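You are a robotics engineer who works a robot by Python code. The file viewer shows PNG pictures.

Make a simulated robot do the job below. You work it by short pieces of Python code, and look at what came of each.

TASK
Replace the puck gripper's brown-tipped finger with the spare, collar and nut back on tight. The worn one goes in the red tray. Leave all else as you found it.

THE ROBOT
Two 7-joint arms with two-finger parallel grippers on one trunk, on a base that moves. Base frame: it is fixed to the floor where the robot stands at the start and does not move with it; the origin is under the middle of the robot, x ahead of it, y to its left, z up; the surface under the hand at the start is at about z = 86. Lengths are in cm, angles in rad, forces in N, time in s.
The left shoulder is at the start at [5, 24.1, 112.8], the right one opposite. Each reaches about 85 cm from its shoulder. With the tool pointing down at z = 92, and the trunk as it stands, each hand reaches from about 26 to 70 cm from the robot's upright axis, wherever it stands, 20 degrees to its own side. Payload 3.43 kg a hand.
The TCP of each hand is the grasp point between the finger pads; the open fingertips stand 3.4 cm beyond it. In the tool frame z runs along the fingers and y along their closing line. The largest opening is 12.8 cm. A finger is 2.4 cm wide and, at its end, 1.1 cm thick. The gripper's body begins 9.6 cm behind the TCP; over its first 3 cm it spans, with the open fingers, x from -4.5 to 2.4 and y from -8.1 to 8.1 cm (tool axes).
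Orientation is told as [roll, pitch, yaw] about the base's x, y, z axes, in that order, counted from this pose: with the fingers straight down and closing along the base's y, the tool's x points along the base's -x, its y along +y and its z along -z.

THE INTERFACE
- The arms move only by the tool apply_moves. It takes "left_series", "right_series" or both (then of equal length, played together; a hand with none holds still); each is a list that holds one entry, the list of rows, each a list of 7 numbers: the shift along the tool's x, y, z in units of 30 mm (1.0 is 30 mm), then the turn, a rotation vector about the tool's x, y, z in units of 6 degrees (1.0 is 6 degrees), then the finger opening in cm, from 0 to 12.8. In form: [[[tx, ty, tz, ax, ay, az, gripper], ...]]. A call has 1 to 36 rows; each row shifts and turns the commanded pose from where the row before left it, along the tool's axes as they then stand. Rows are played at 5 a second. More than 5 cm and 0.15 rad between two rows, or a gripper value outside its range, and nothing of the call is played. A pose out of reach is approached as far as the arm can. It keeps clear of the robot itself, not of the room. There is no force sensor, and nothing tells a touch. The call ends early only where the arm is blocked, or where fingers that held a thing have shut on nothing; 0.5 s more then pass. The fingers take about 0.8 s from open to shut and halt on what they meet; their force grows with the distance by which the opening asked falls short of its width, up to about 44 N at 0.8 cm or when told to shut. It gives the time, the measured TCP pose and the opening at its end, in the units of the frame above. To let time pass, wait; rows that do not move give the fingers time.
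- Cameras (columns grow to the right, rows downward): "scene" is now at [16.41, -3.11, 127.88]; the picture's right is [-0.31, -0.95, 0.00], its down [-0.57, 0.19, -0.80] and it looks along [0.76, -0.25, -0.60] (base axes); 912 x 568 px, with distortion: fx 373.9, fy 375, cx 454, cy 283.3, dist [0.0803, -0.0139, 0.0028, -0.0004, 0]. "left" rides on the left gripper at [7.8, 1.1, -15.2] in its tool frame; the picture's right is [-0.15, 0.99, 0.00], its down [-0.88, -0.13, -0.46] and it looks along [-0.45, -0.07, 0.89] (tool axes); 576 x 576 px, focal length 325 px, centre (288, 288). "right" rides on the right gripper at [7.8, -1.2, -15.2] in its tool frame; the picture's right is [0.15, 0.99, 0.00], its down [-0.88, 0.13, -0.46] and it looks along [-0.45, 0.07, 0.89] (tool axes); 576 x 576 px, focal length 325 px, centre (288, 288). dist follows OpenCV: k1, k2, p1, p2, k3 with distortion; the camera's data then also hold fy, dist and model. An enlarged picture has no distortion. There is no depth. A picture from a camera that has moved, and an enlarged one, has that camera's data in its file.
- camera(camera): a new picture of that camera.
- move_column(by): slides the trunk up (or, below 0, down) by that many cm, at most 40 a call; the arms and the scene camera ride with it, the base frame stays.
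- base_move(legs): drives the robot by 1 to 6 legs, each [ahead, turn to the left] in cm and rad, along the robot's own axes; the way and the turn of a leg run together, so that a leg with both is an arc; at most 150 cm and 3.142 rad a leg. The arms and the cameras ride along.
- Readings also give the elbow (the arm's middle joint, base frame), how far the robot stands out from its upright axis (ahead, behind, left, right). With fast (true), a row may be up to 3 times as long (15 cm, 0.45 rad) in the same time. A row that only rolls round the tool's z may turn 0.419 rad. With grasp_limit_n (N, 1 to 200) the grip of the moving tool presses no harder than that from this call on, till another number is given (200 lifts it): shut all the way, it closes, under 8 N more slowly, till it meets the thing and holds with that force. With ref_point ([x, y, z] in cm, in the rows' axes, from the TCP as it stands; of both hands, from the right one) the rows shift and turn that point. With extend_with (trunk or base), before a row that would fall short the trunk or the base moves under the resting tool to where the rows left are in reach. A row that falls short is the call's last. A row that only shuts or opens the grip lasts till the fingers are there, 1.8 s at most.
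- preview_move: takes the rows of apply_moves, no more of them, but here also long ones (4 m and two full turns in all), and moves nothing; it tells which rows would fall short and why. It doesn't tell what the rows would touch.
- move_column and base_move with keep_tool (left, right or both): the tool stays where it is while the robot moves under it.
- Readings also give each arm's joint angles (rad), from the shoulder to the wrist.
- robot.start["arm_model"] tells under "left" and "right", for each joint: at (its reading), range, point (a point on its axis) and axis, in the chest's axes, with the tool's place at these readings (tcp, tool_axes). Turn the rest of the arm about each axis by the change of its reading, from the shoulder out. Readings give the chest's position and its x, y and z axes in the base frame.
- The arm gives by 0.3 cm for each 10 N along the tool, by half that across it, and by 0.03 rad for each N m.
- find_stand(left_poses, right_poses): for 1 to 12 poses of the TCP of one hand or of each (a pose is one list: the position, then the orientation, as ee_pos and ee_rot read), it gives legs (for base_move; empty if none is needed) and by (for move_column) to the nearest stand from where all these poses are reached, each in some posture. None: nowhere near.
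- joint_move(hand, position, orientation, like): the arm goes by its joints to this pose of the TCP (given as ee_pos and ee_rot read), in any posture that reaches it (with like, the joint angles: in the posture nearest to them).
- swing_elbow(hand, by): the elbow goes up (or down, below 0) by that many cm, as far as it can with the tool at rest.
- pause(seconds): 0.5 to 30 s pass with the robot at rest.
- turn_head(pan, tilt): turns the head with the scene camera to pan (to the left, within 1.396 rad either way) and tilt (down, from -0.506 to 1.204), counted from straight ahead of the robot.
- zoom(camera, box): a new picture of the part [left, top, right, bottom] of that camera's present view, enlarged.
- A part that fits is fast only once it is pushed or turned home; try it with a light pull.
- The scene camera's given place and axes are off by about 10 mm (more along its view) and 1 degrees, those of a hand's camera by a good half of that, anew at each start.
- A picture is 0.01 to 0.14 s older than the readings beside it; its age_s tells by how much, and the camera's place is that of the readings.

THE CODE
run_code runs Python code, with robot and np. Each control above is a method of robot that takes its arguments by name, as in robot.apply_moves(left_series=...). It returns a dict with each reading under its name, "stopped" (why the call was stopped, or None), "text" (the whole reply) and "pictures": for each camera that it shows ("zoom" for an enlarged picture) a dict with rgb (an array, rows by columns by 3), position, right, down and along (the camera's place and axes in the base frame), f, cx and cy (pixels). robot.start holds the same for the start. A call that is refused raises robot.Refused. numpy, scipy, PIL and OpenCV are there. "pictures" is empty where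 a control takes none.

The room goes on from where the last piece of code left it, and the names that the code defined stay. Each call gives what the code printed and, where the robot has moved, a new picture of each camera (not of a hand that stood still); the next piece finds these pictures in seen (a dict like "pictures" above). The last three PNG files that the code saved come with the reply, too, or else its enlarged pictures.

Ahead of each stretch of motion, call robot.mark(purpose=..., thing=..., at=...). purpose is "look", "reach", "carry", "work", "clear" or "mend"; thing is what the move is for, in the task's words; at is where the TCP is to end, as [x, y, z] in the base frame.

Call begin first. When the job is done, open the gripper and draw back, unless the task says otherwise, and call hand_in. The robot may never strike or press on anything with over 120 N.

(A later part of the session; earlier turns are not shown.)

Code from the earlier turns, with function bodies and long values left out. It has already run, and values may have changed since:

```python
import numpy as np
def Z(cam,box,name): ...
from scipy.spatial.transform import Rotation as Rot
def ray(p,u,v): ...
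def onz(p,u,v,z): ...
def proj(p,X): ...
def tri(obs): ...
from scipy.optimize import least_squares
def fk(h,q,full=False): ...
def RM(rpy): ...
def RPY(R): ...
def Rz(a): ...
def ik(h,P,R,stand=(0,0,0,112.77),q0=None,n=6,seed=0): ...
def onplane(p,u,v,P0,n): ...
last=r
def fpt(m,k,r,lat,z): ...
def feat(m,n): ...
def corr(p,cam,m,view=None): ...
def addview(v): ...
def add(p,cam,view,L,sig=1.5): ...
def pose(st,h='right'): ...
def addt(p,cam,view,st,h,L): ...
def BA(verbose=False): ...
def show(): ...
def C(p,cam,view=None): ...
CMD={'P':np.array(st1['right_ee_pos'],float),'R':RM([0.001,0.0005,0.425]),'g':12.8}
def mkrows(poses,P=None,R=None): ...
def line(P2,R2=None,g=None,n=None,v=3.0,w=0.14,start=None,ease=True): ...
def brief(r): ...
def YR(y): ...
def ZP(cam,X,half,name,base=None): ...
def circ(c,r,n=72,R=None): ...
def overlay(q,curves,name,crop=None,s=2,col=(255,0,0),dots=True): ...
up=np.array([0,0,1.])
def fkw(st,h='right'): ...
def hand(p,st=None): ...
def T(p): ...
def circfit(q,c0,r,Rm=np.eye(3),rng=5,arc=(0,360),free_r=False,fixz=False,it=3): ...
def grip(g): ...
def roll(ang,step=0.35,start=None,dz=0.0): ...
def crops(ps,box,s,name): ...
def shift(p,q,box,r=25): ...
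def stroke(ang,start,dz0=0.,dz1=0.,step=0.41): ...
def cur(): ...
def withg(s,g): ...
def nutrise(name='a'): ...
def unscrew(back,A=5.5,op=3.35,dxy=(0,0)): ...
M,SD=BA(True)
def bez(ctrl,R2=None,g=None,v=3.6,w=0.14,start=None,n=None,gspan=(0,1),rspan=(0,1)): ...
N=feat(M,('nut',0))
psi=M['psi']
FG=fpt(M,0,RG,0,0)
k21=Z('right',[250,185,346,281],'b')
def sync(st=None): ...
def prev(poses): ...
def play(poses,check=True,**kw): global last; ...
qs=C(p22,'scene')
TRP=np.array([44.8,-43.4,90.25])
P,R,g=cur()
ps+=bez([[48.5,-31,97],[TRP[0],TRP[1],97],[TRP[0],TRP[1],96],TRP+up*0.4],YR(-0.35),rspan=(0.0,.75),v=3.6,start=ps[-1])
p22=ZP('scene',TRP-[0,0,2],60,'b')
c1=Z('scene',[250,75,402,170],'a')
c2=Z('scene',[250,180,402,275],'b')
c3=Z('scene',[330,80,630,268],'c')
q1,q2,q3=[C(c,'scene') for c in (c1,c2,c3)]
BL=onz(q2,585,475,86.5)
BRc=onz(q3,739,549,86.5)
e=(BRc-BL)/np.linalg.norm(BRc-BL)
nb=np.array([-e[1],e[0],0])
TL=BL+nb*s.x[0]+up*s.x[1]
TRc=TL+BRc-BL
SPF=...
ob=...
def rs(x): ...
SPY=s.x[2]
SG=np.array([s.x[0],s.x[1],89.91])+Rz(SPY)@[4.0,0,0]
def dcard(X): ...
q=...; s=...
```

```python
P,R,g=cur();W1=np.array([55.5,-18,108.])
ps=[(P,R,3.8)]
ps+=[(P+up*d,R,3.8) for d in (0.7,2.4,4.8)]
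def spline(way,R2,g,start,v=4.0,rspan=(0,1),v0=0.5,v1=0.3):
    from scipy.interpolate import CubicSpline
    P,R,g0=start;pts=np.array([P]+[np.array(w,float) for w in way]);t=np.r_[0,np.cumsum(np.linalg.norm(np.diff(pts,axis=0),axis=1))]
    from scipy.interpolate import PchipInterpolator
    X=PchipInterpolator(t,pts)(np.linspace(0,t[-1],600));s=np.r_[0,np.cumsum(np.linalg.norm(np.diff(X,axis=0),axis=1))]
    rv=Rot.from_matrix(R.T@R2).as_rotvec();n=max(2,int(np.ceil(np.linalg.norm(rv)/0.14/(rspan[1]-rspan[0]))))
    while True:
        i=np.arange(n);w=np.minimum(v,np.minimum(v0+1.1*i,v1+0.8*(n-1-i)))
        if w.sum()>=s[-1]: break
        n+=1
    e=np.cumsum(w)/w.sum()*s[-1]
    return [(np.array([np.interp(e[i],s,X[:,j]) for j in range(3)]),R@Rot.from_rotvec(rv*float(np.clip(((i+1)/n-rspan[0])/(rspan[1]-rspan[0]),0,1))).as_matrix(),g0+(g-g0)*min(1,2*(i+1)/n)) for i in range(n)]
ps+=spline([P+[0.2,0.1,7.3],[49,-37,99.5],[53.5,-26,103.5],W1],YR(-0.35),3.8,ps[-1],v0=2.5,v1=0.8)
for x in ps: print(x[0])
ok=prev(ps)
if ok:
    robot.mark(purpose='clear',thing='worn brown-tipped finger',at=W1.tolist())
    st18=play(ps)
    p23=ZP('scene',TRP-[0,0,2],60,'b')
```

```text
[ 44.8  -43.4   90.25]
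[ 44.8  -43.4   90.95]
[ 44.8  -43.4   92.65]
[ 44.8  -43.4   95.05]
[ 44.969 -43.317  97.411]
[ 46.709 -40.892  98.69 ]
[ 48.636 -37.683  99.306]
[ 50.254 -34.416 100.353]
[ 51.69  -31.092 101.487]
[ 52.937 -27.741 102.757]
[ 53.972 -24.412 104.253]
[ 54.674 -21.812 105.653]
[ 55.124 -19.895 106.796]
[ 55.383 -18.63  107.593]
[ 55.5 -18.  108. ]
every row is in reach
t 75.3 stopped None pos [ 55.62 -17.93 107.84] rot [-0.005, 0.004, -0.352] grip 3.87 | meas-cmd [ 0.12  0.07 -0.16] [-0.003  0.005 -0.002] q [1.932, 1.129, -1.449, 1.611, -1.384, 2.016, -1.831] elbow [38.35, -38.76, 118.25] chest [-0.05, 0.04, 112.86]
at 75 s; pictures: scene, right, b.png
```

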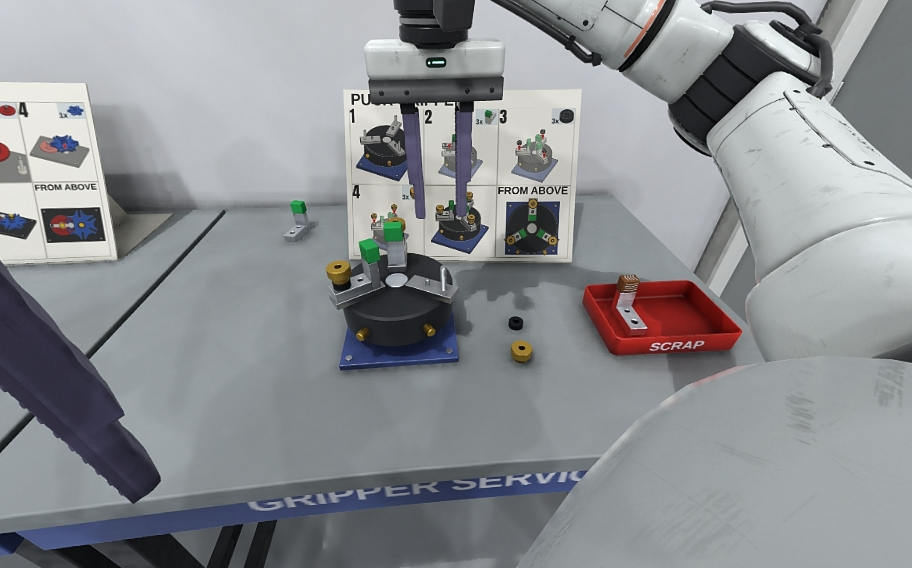

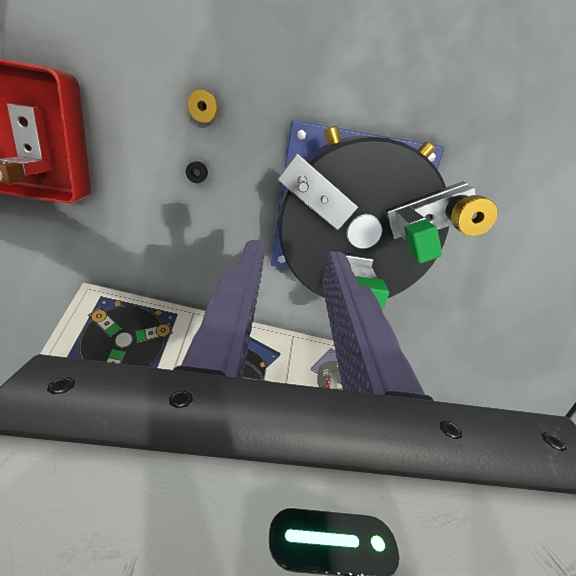

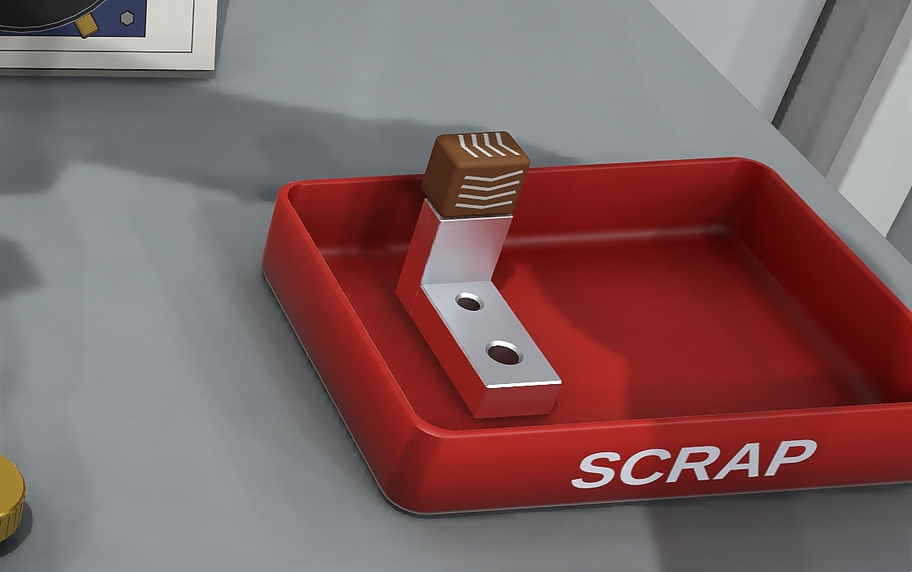

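```python
k23=Z('right',[268,145,364,241],'a')
robot.mark(purpose='reach',thing='spare finger',at=SG.tolist())
last=st19=robot.base_move(legs=[[20,0.35]])
print(last['text'])
```

```text
time_s: 77.2
left_ee_pos: [37.09, 33.23, 111.73]
left_ee_rot: [-0.001, -0.001, 0.778]
left_grip_width: 12.82
left_joint angles: [2.128, 0.278, -1.391, 1.805, -0.963, 1.74, -1.51]
left_elbow: [16.83, 54.54, 129.09]
right_ee_pos: [74.66, 13.23, 107.83]
right_ee_rot: [-0.003, 0.0, -0.003]
right_grip_width: 3.87
right_joint angles: [1.93, 1.129, -1.447, 1.611, -1.386, 2.014, -1.833]
right_elbow: [65.76, -12.44, 118.23]
trunk travel left (down, up): [-29.9, 10.2]
robot x, y, heading: [16.25, 11.12, 0.776]
stands out: [49.5, 28.0, 36.2, 57.5]
chest position: [16.22, 11.13, 112.79]
chest axes: [[0.7143, 0.6999, -0.0002], [-0.6999, 0.7143, -0.0001], [0.0001, 0.0002, 1.0]]
head pan, tilt: [-0.848, 0.642]
at 77 s; pictures: scene, right, left, a.png
```

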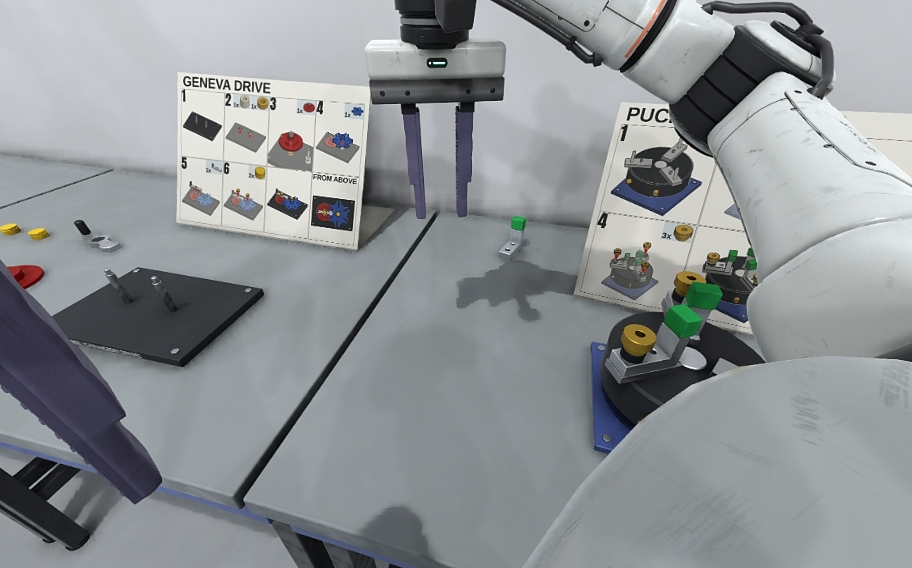

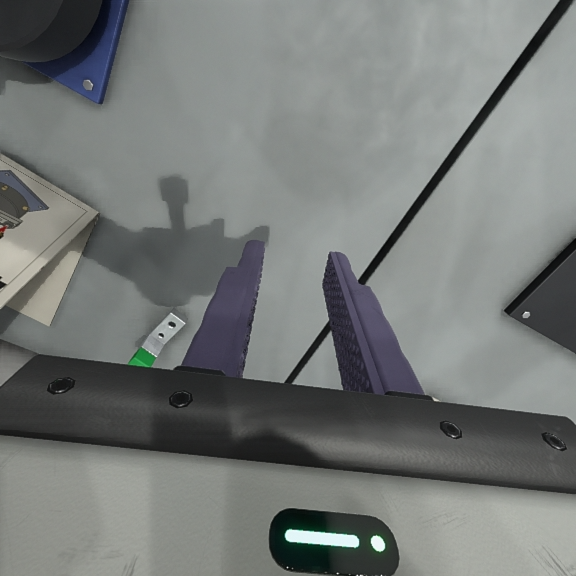

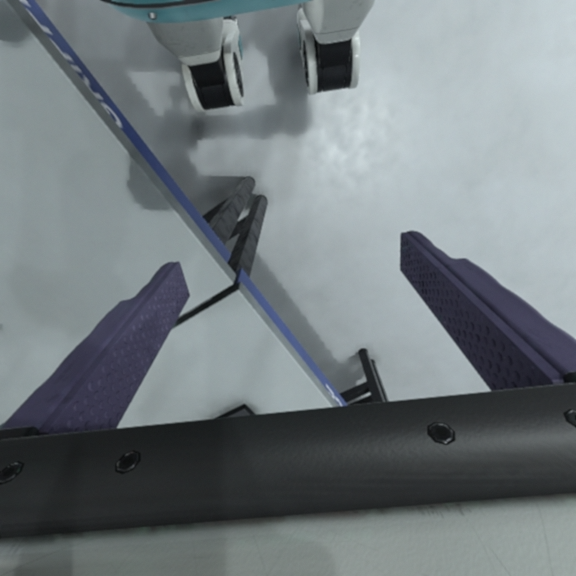

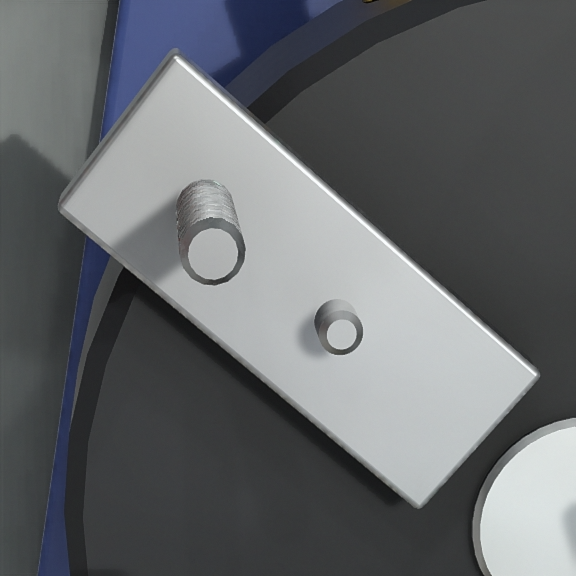

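```python
k24=Z('right',[110,290,206,386],'a');p24=ZP('scene',SG-[1,0,2],48,'b')
qa=C(hand(k24,st19),'right');qb=C(p24,'scene')
O=SG-Rz(SPY)@[4,0,3.83]
for k in ('etl','etr','hole','pin'): print(k,proj(qa,O+Rz(SPY)@SPF[k]),proj(qb,O+Rz(SPY)@SPF[k]))
q=C(hand(seen['right'],st19),'right');print(onz(q,100,214,86.5),onz(q,51,326,86.3),onz(q,88,84,M['zhex']),feat(M,('hex',1,-1)))
```

```text
etl [449.293 191.236] [364.614 328.704]
etr [358.781 124.011] [433.327 349.615]
hole [367.262 195.544] [417.021 319.545]
pin [303.348 260.225] [448.261 286.178]
[79.149 -8.442 86.5  ] [ 95.992 -16.999  86.3  ] [66.326 -7.768 87.165] [66.469 -7.93  87.165]
at 77 s; pictures: a.png, b.png
```

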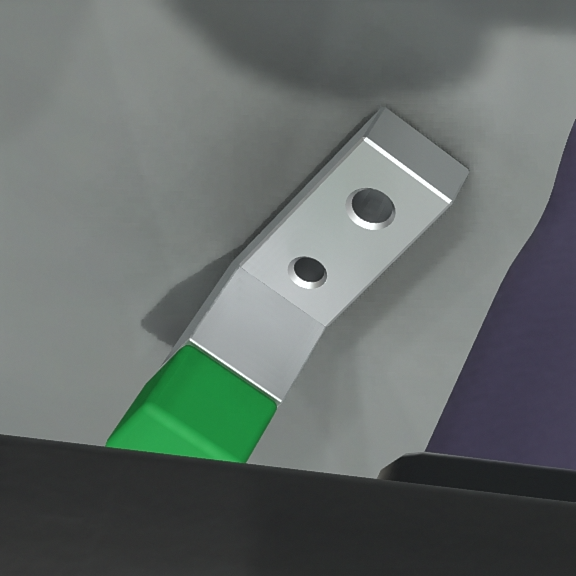

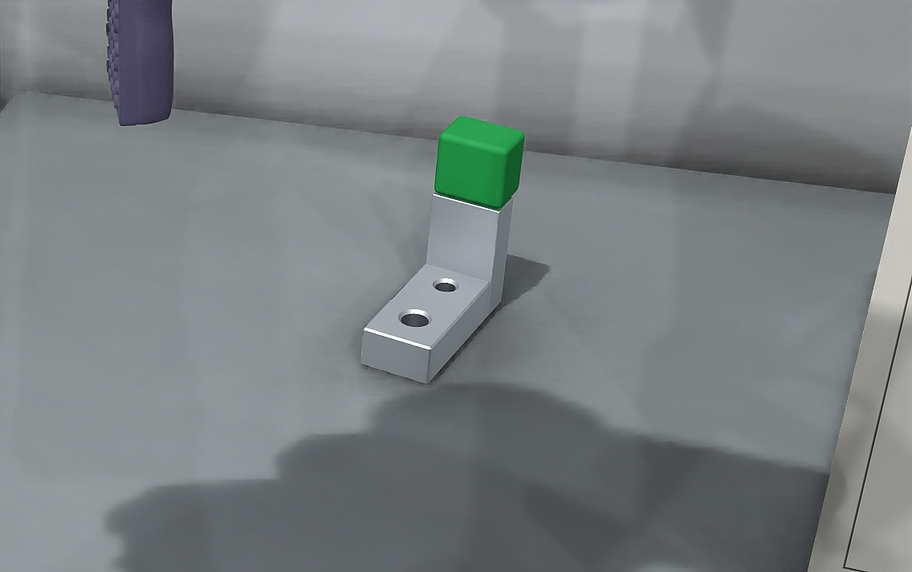

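```python
oa=dict(etl=(451,203),etr=(363,137),hole=(371,208.5),pin=(307.5,272),ebl=(469,170),ebr=(385,106),kl=(324,326),kr=(241,266))
ob=dict(etl=(364,328),etr=(431,348),hole=(415,318.5),pin=(446,285.5),ebl=(360,364),ebr=(427,384))
def rs(x): return np.concatenate([proj(q,np.array([x[0],x[1],86.08])+Rz(x[2])@SPF[k])-v for q,o in ((qa,oa),(qb,ob)) for k,v in o.items()])
s=least_squares(rs,[91.3,.6,-.64]);print(s.x,s.fun.round(1));SPY=s.x[2];SG=np.array([s.x[0],s.x[1],89.91])+Rz(SPY)@[4.0,0,0];print('grasp',SG)
sync();CMD_drive=cur()
P,R,g=cur()
ps=spline([[88,3.5,101.5],SG+[-0.8,0.6,8.6],SG+up*6.8],YR(SPY),5.0,cur(),v0=1.2,v1=0.5,rspan=(0,.8))
st20=play(ps)
k25=ZP('right',SG-up*1.5-Rz(SPY)[:,0]*1,48,'a');p25=ZP('scene',SG+[0,0,1],48,'b')
```

```text
[91.349  0.59  -0.638] [ 1.  -0.6 -1.3 -1.3 -0.8 -1.7 -0.9 -0.8  1.  -1.7 -2.4 -3.1  2.5  0.8
 -3.8 -1.4 -2.8 -3.9 -1.3 -3.2 -1.6 -3.5 -1.5 -3.7 -1.6 -3.2 -1.  -2.2]
grasp [94.563 -1.791 89.91 ]
t 79.9 stopped None pos [94.69 -1.65 96.78] rot [-0.002, 0.001, -0.634] grip 5.01 | meas-cmd [0.127 0.141 0.07 ] [-0.001  0.002  0.004] q [1.744, 1.11, -1.557, 0.726, -1.646, 1.744, -2.121] elbow [66.51, -11.02, 115.77] chest [16.26, 11.15, 112.74]
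at 80 s; pictures: scene, right, a.png, b.png
```

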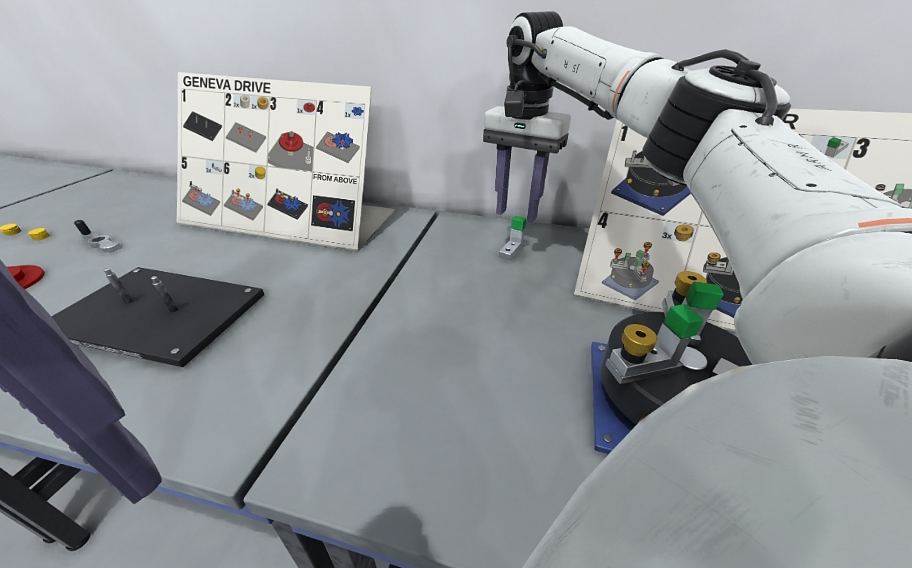

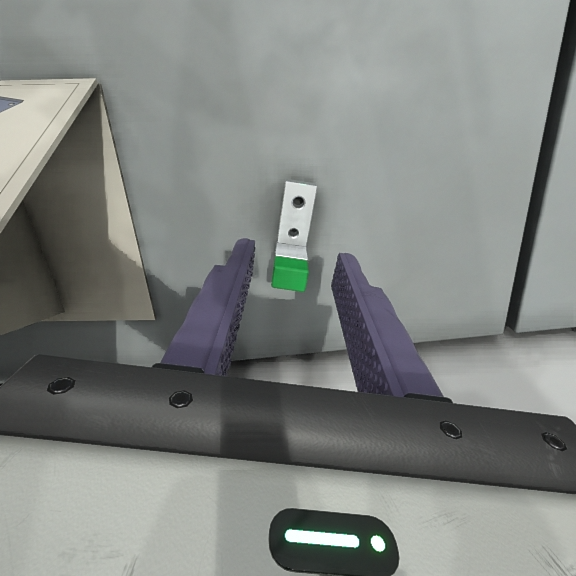

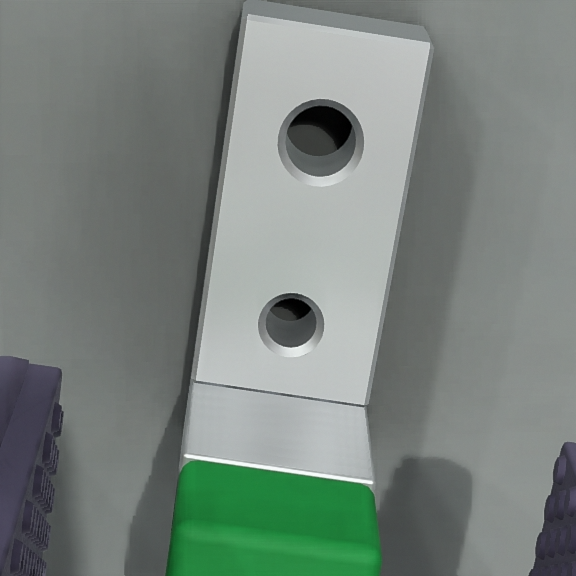

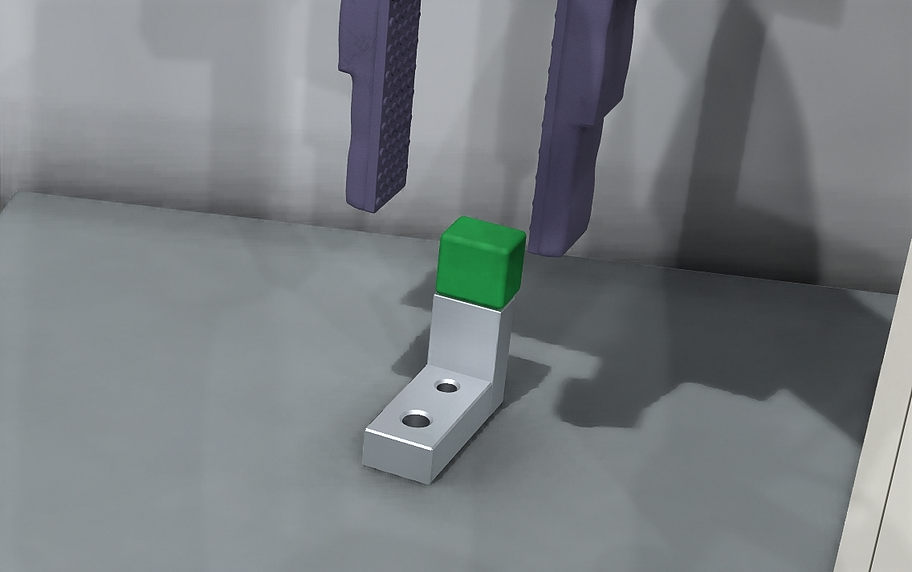

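```python
def holes(k,uv1,uv2,z0):
    q=T(k);A=circfit(q,onz(q,*uv1,z0),0.546,rng=3,fixz=True,free_r=True);B=circfit(q,onz(q,*uv2,z0),0.4385,rng=3,fixz=True,free_r=True)
    o=q['position'];sc=2.4148/np.linalg.norm(A[0]-B[0]);a=o+(A[0]-o)*sc;b=o+(B[0]-o)*sc;d=a-b
    print('holes',A,B,'scaled',a,b,'ang',np.arctan2(d[1],d[0]));return A[0],B[0],np.arctan2(d[1],d[0])
holes(k21,(312,256),(271,490),2.426)
P,R=pose(st20);A,B,ang=holes(k25,(321,142),(291,325),P[2]-87.48)
d=(A-B)/np.linalg.norm(A-B);G=B-d*0.224;G[2]-=2.426
print(G,P+R@G)
tgt=CMD['P']+R@G;tgt[2]=89.88
yawc=RPY(CMD['R'])[2]-(ang-0.006)
st21=play(line(tgt,YR(yawc),4.0,n=6))
k26=Z('right',[250,185,346,281],'a');p26=ZP('scene',SG+[0,0,-1],48,'b')
```

```text
holes (array([2.628, 0.011, 2.426]), 0.5493493937338796, 0.20649331369049528) (array([0.218, 0.001, 2.426]), 0.4387626529057219, 0.2316003770534052) scaled [2.619 0.014 2.457] [0.205 0.003 2.457] ang 0.004387283814225631
holes (array([ 2.548, -0.021,  9.3  ]), 0.5443454473591853, 0.21342823907884506) (array([ 0.153, -0.027,  9.3  ]), 0.4352452967004052, 0.17074280190582802) scaled [ 2.506 -0.009  9.504] [ 0.091 -0.015  9.504] ang 0.0025662672095542053
[-0.071 -0.027  6.874] [94.717 -1.721 89.906]
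t 82.1 stopped None pos [94.54 -1.89 89.81] rot [-0.005, -0.001, -0.636] grip 4.03 | meas-cmd [-0.05  -0.028 -0.07 ] [-0.005  0.002 -0.002] q [1.623, 1.143, -1.634, 0.778, -1.546, 1.58, -2.096] elbow [66.57, -11.91, 113.45] chest [16.28, 11.13, 112.72]
at 82 s; pictures: scene, right, a.png, b.png
```

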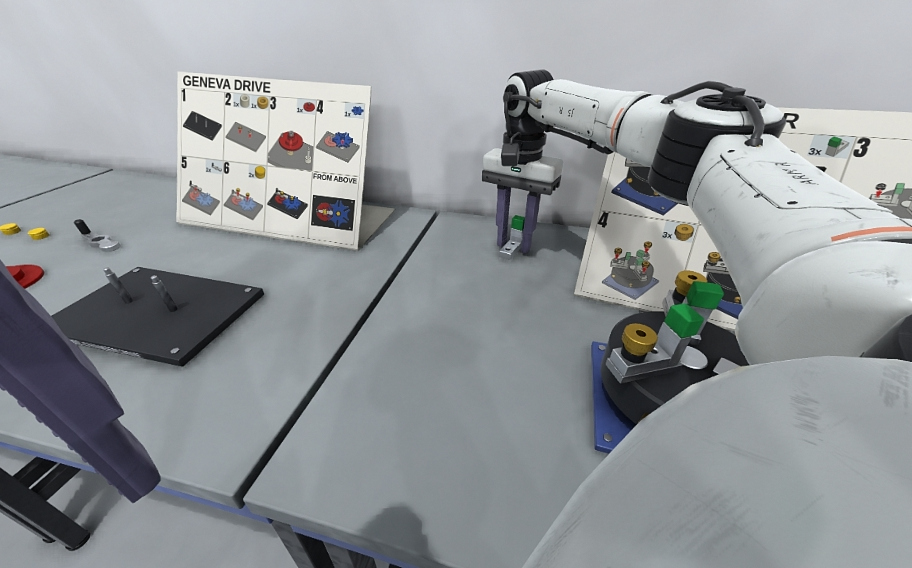

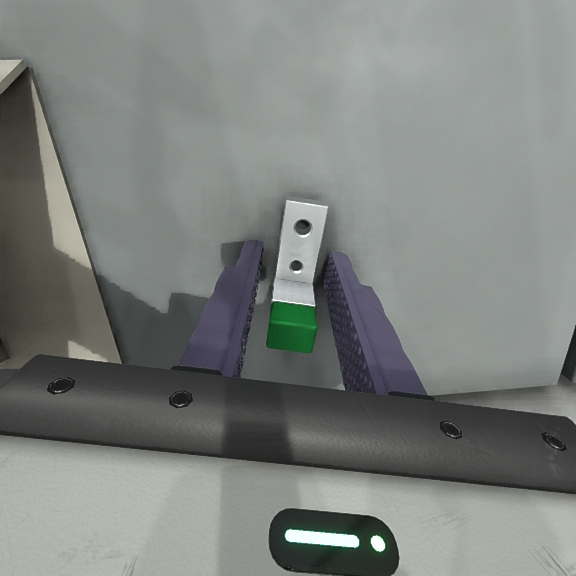

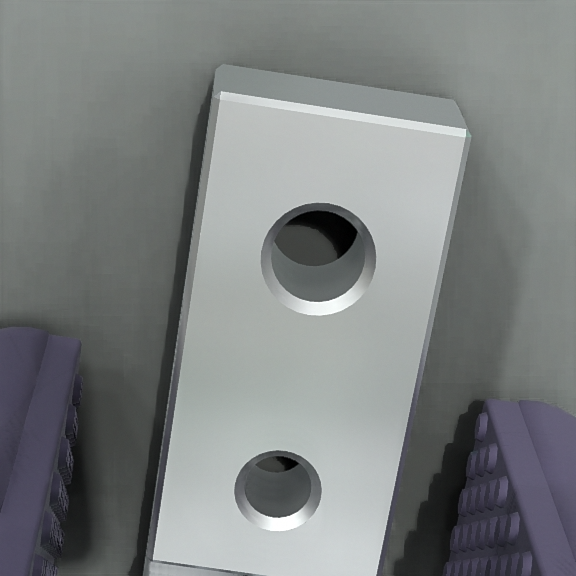

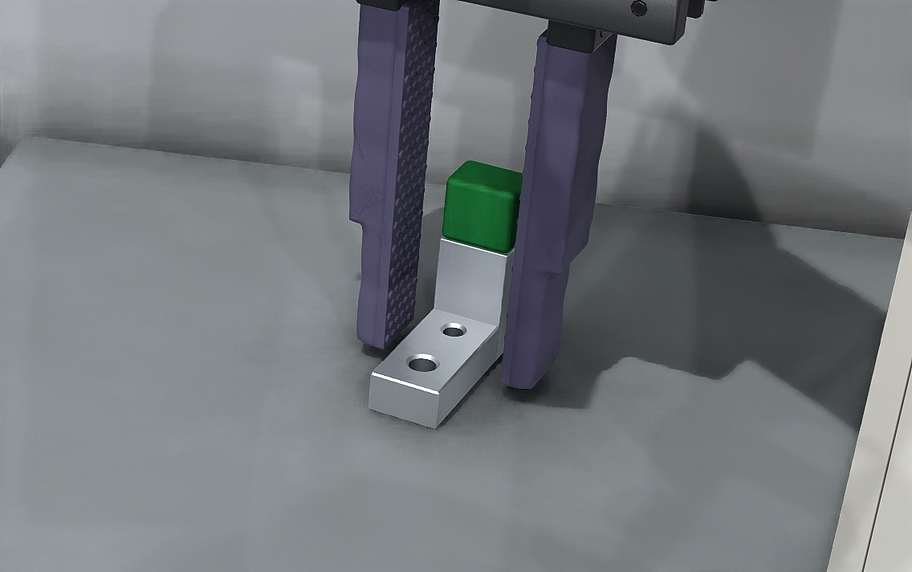

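```python
st22=play(grip(0.0))
k27=Z('right',[250,185,346,281],'a');holes(k27,(312,257),(271,490),2.4)
robot.mark(purpose='carry',thing='spare finger',at=FG.tolist())
cp=np.array(last['chest position']);cp[2]=0
W2=cp+Rz(0.35)@np.array([FG[0],FG[1],107.5]);print(W2)
P,R,g=cur()
ps=spline([P+[-0.3,0.2,3.5],[87.5,4.5,101.5],W2],YR(psi+0.35),0.,cur(),v0=0.6,v1=0.6,rspan=(0.15,1))
st23=play(ps)
k28=Z('right',[250,185,346,281],'b');holes(k28,(312,257),(271,490),2.4)
```

```text
t 82.9 stopped None pos [94.54 -1.89 89.81] rot [-0.005, -0.001, -0.636] grip 2.35 | meas-cmd [-0.05  -0.028 -0.07 ] [-0.005  0.002 -0.002] q [1.623, 1.143, -1.634, 0.778, -1.546, 1.58, -2.096] elbow [66.57, -11.91, 113.45] chest [16.28, 11.14, 112.72]
holes (array([2.62 , 0.001, 2.4  ]), 0.5442226169768963, 0.2163065327894927) (array([ 0.229, -0.006,  2.4  ]), 0.4346112766472905, 0.1997253938556472) scaled [2.569 0.015 2.578] [0.155 0.008 2.578] ang 0.0027635245418411226
[ 72.183  15.702 107.5  ]
t 86.3 stopped None pos [ 72.1   15.58 107.48] rot [0.001, -0.002, 1.037] grip 2.35 | meas-cmd [-0.083 -0.122 -0.02 ] [ 0.002 -0.    -0.   ] q [1.897, 1.094, -1.412, 1.682, -1.354, 1.993, -2.756] elbow [66.25, -10.96, 118.39] chest [16.41, 11.18, 112.82]
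holes (array([2.621, 0.   , 2.4  ]), 0.544898952081859, 0.22836945665346825) (array([ 0.23 , -0.005,  2.4  ]), 0.4354770918196054, 0.22804412565782434) scaled [2.57  0.015 2.579] [0.155 0.009 2.579] ang 0.0022413166545609334
at 86 s; pictures: scene, right, a.png, b.png
```

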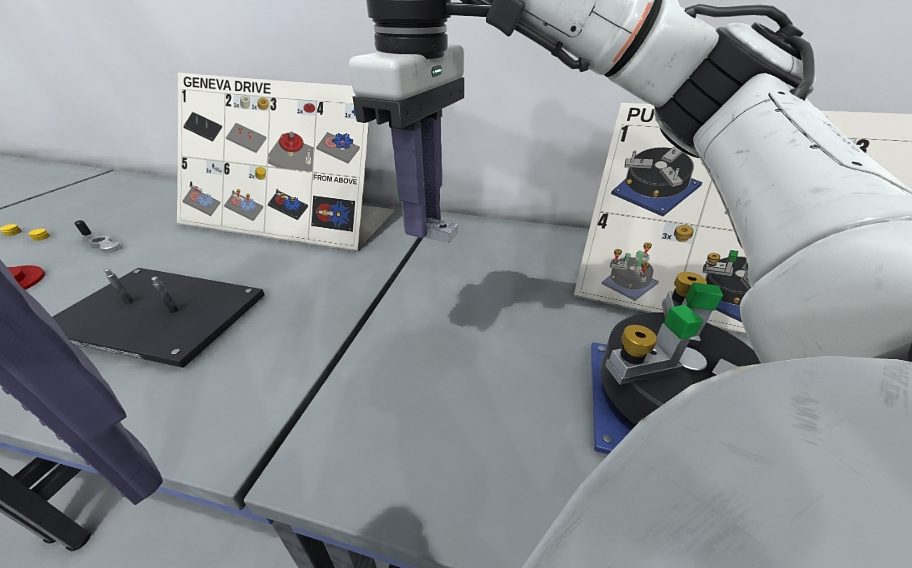

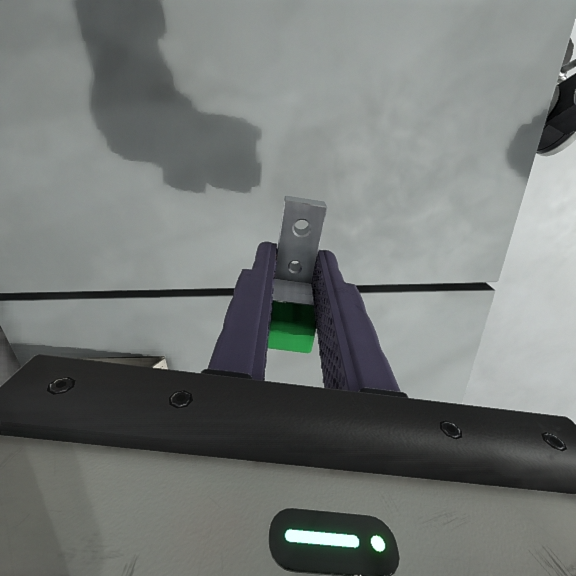

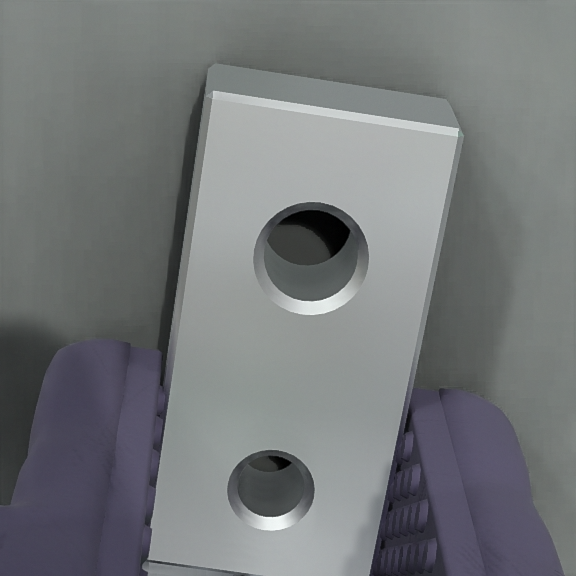

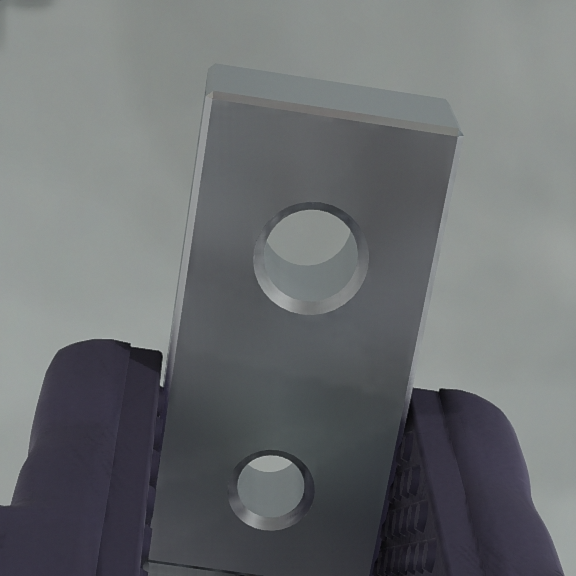

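```python
last=st24=robot.base_move(legs=[[-20,-0.35]])
print(last['text']);sync()
k29=Z('right',[250,150,346,246],'a');p29=ZP('scene',N+[0,0,1.5],48,'b')
```

```text
time_s: 88.3
left_ee_pos: [27.02, 13.64, 111.8]
left_ee_rot: [-0.001, -0.002, 0.431]
left_grip_width: 12.82
left_joint angles: [2.128, 0.278, -1.391, 1.805, -0.963, 1.738, -1.51]
left_elbow: [14.88, 40.38, 129.17]
right_ee_pos: [53.93, -14.82, 107.37]
right_ee_rot: [0.002, 0.004, 0.689]
right_grip_width: 2.35
right_joint angles: [1.923, 1.091, -1.447, 1.676, -1.346, 1.984, -2.758]
right_elbow: [39.52, -37.94, 118.69]
trunk travel left (down, up): [-30.0, 10.1]
robot x, y, heading: [-0.15, -0.25, 0.428]
stands out: [47.9, 28.0, 36.2, 57.0]
chest position: [-0.21, -0.19, 112.9]
chest axes: [[0.909, 0.4168, -0.0002], [-0.4168, 0.909, 0.0001], [0.0002, 0.0, 1.0]]
head pan, tilt: [-0.848, 0.642]
at 88 s; pictures: scene, right, left, a.png, b.png
```

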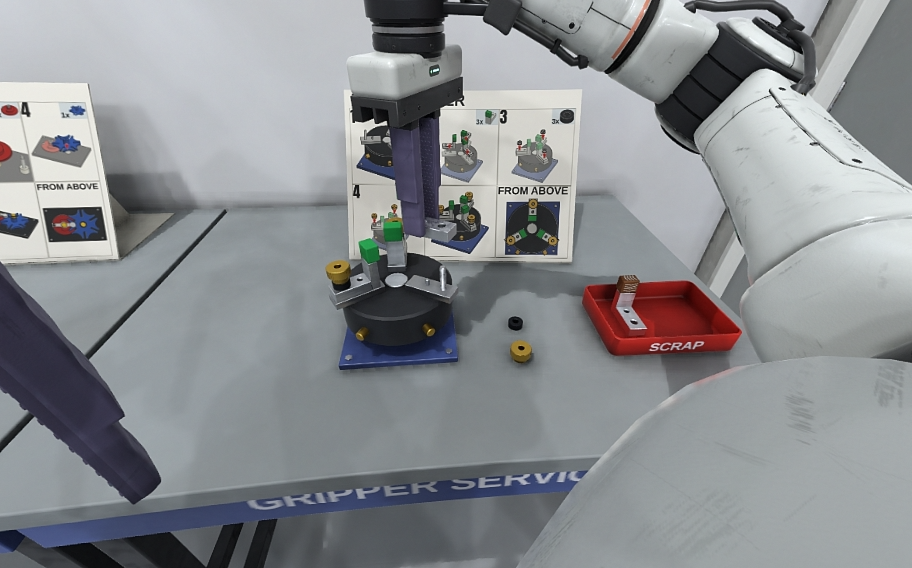

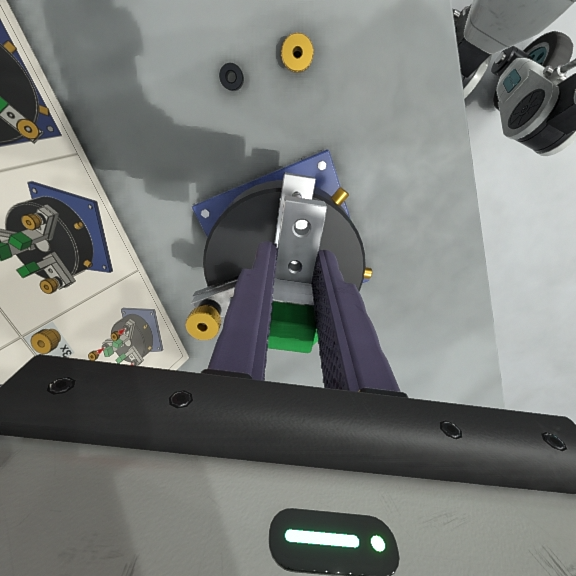

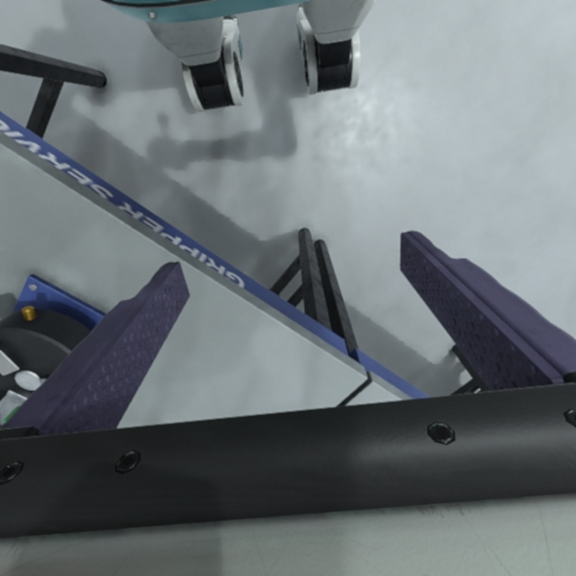

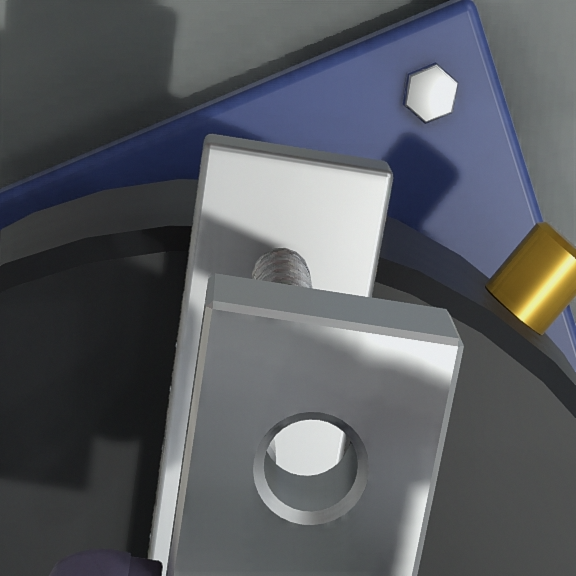

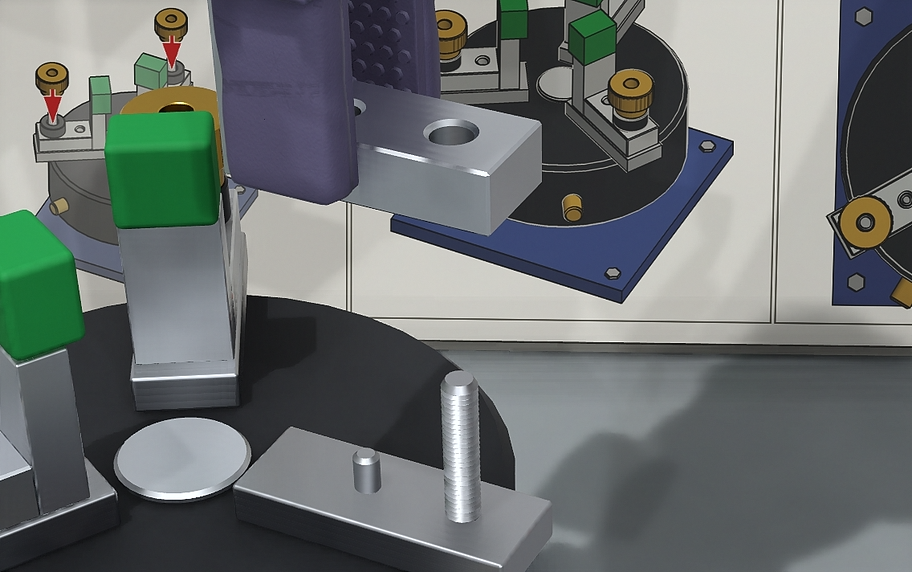

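```python
STUD=np.array([51.93,-16.58,99.11]);dv=np.array([np.cos(psi),np.sin(psi),0])
tgt=STUD+2.59*dv;tgt[2]=103.5
st25=play(line(tgt,YR(psi),n=5))
k30=Z('right',[250,160,346,256],'a');p30=ZP('scene',N+[0,0,0.0],48,'b')
```

```text
t 90.3 stopped None pos [ 53.97 -14.98 103.69] rot [0.002, 0.004, 0.689] grip 2.35 | meas-cmd [ 0.038 -0.043  0.19 ] [-0.001  0.004  0.002] q [1.848, 1.134, -1.464, 1.738, -1.384, 1.902, -2.756] elbow [38.69, -39.05, 117.14] chest [-0.26, -0.2, 112.9]
at 90 s; pictures: scene, right, a.png, b.png
```

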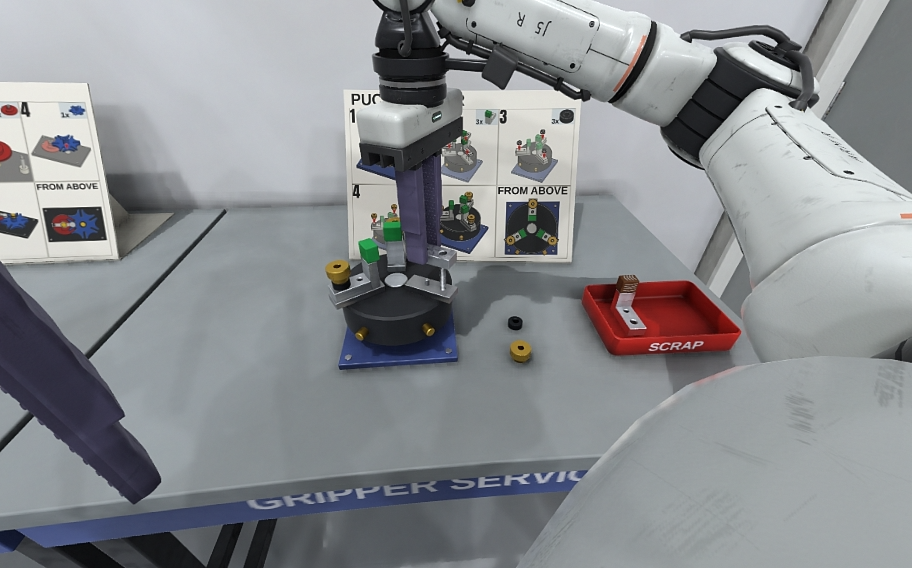

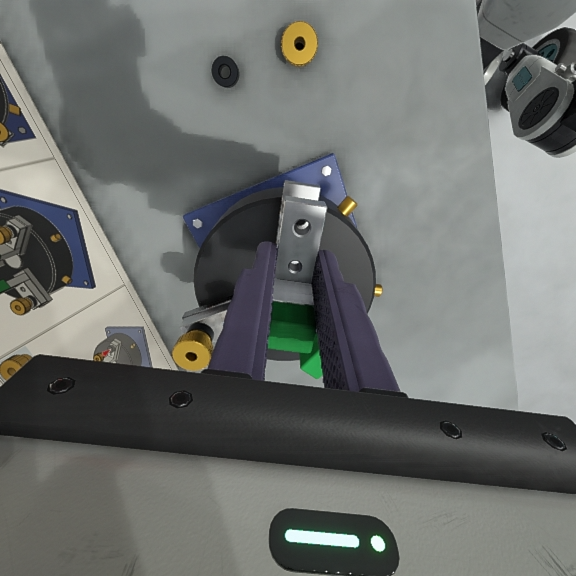

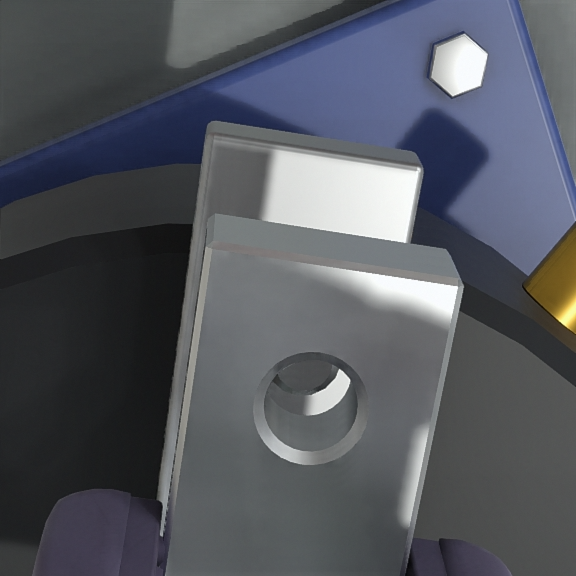

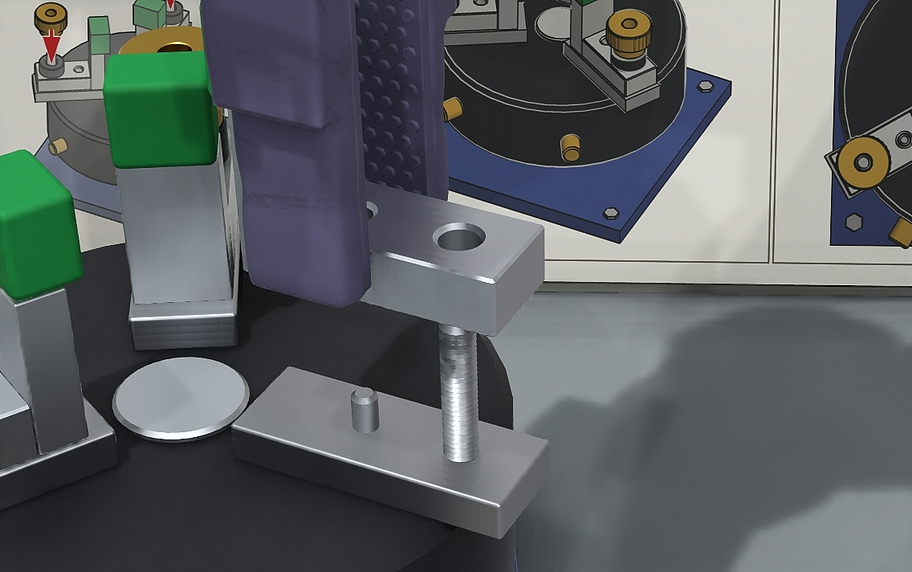

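```python
P,R=pose(st25);q=T(k30);zs=P[2]-STUD[2]
c=circfit(q,onz(q,305,370,zs),0.299,rng=3,arc=(105,255),fixz=True);print('stud in tool',c)
qs=C(p30,'scene');qh=C(hand(k30,st25),'right')
hs=circfit(qs,onz(qs,459.5,236,101.15),0.546,rng=2.5,fixz=True)[0];uv=proj(qs,hs)
Hh,e=tri([(qs,*uv),(qh,*proj(q,[2.62,0,2.4]))]);print('hole',Hh,e,R.T@(Hh-P))
q29=C(p29,'scene');print(p29['position'],p30['position'])
Ss,e=tri([(q29,459,377.5),(qh,*proj(q,c[0]))]);print('stud',Ss,e)
o,d=ray(qs,461,451);print('stud base',onz(qs,461,451,95.45),'pin',onz(qs,364,392.5,96.42))
overlay(qs,[circ([Hh[0],Hh[1],z],.4,36) for z in (95.45,97,98.5)]+[circ([Hh[0],Hh[1],95.45]+2.415*dv,.29,36)],'a',(320,200,570,500),3)
```

```text
stud in tool (array([2.433, 0.046, 4.58 ]), 0.299, 0.6344399361397441)
hole [ 51.947 -16.635 101.119] [0.035, 0.035] [2.603 0.004 2.582]
[ 15.29  -1.33 127.93] [ 15.23  -1.35 127.93]
stud [ 52.015 -16.537  99.104] [0.052, 0.052]
stud base [ 52.068 -16.618  95.45 ] pin [ 53.773 -15.041  96.42 ]
at 90 s; pictures: a.png
```

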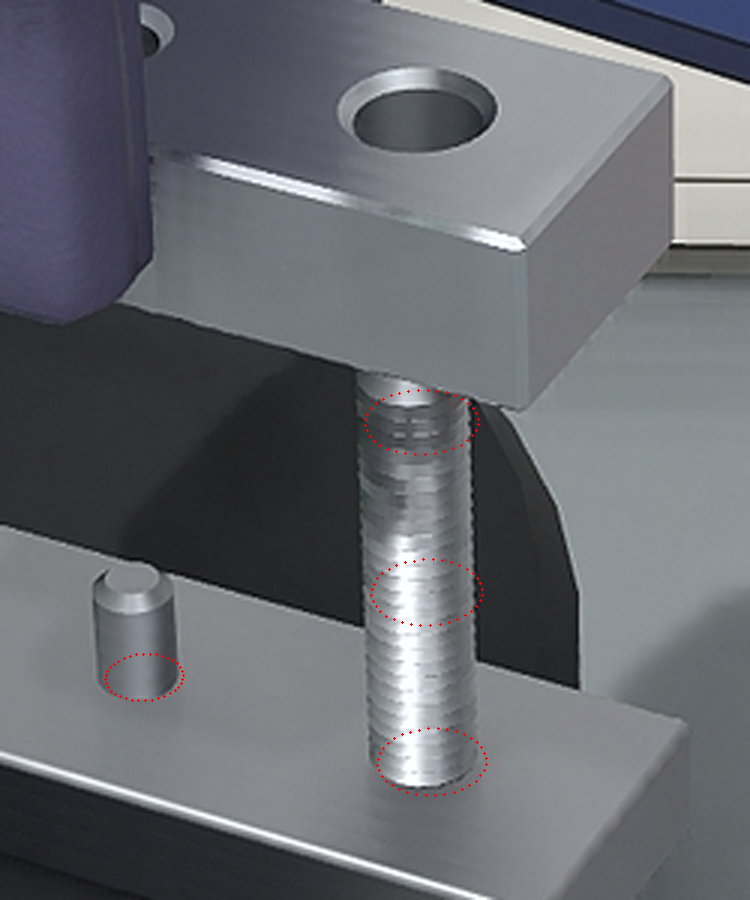

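```python
P,R,g=cur();P=P+[0.06,0.08,0]
st26=play([(P-up*d,R,g) for d in (0.1,0.35,0.7,1.1,1.6,2.2,2.7,2.95)])
k31=Z('right',[250,185,346,281],'a');p31=ZP('scene',N+[0,0,0.0],48,'b')
```

```text
t 92.1 stopped None pos [ 54.14 -14.92 100.58] rot [0.002, 0.004, 0.689] grip 2.35 | meas-cmd [ 0.148 -0.063  0.03 ] [-0.001  0.004  0.002] q [1.789, 1.155, -1.482, 1.775, -1.419, 1.838, -2.756] elbow [38.51, -39.23, 116.08] chest [-0.26, -0.21, 112.89]
at 92 s; pictures: scene, right, a.png, b.png
```

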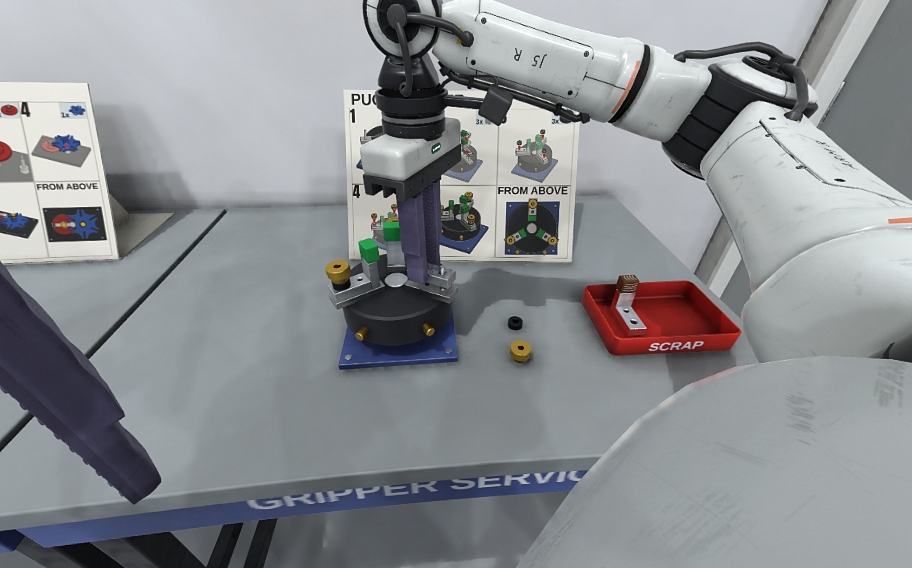

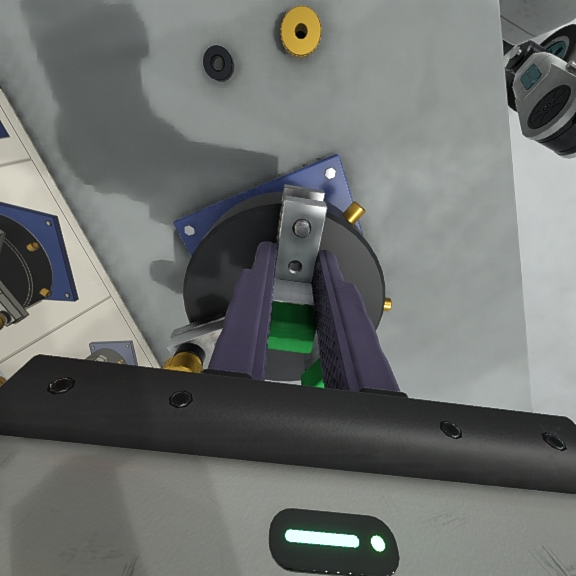

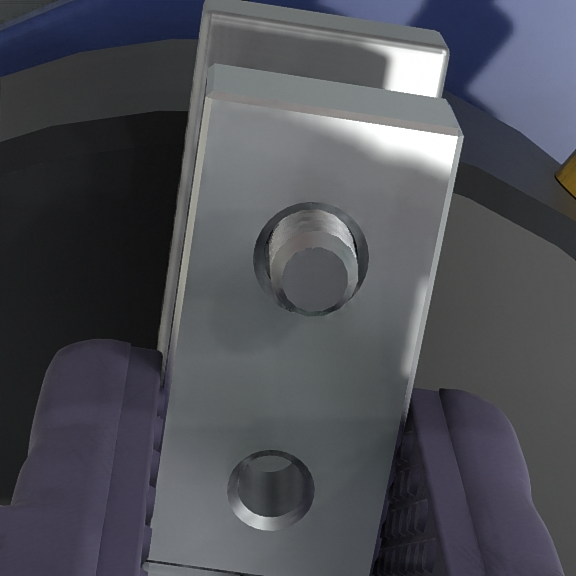

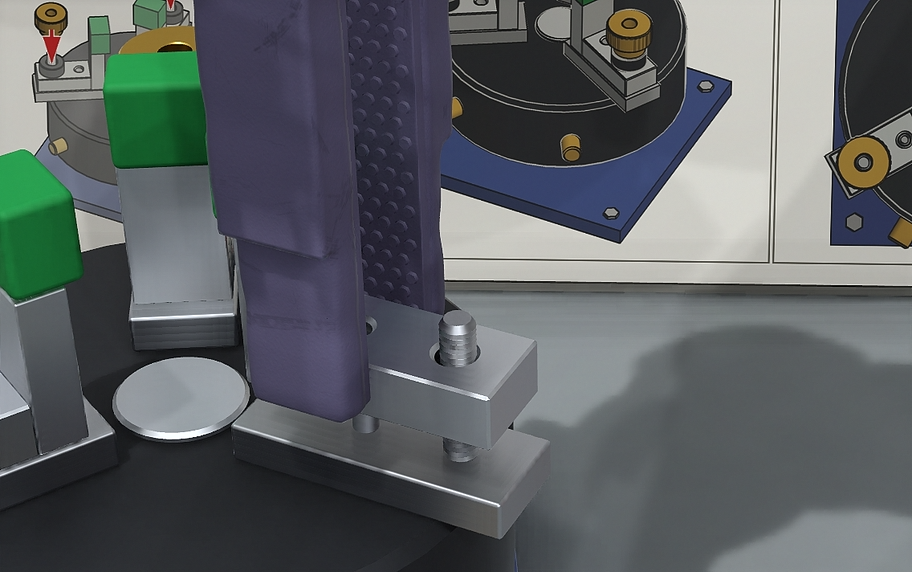

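```python
P,R,g=cur();P=P-0.04*dv
robot.mark(purpose='work',thing='spare finger',at=(P-up*1.15).tolist())
st27=play([(P-up*d,R,g) for d in (0.2,0.5,0.85,1.15,1.4,1.6)])
k32=Z('right',[250,185,346,281],'a');p32=ZP('scene',N+[0,0,0.0],48,'b')
```

```text
t 93.7 stopped None pos [ 54.14 -14.83  99.38] rot [-0.001, 0.002, 0.687] grip 2.35 | meas-cmd [0.179 0.052 0.43 ] [-0.002  0.001 -0.   ] q [1.763, 1.166, -1.489, 1.792, -1.438, 1.808, -2.754] elbow [38.38, -39.55, 116.04] chest [-0.25, -0.16, 112.85]
at 94 s; pictures: scene, right, a.png, b.png
```

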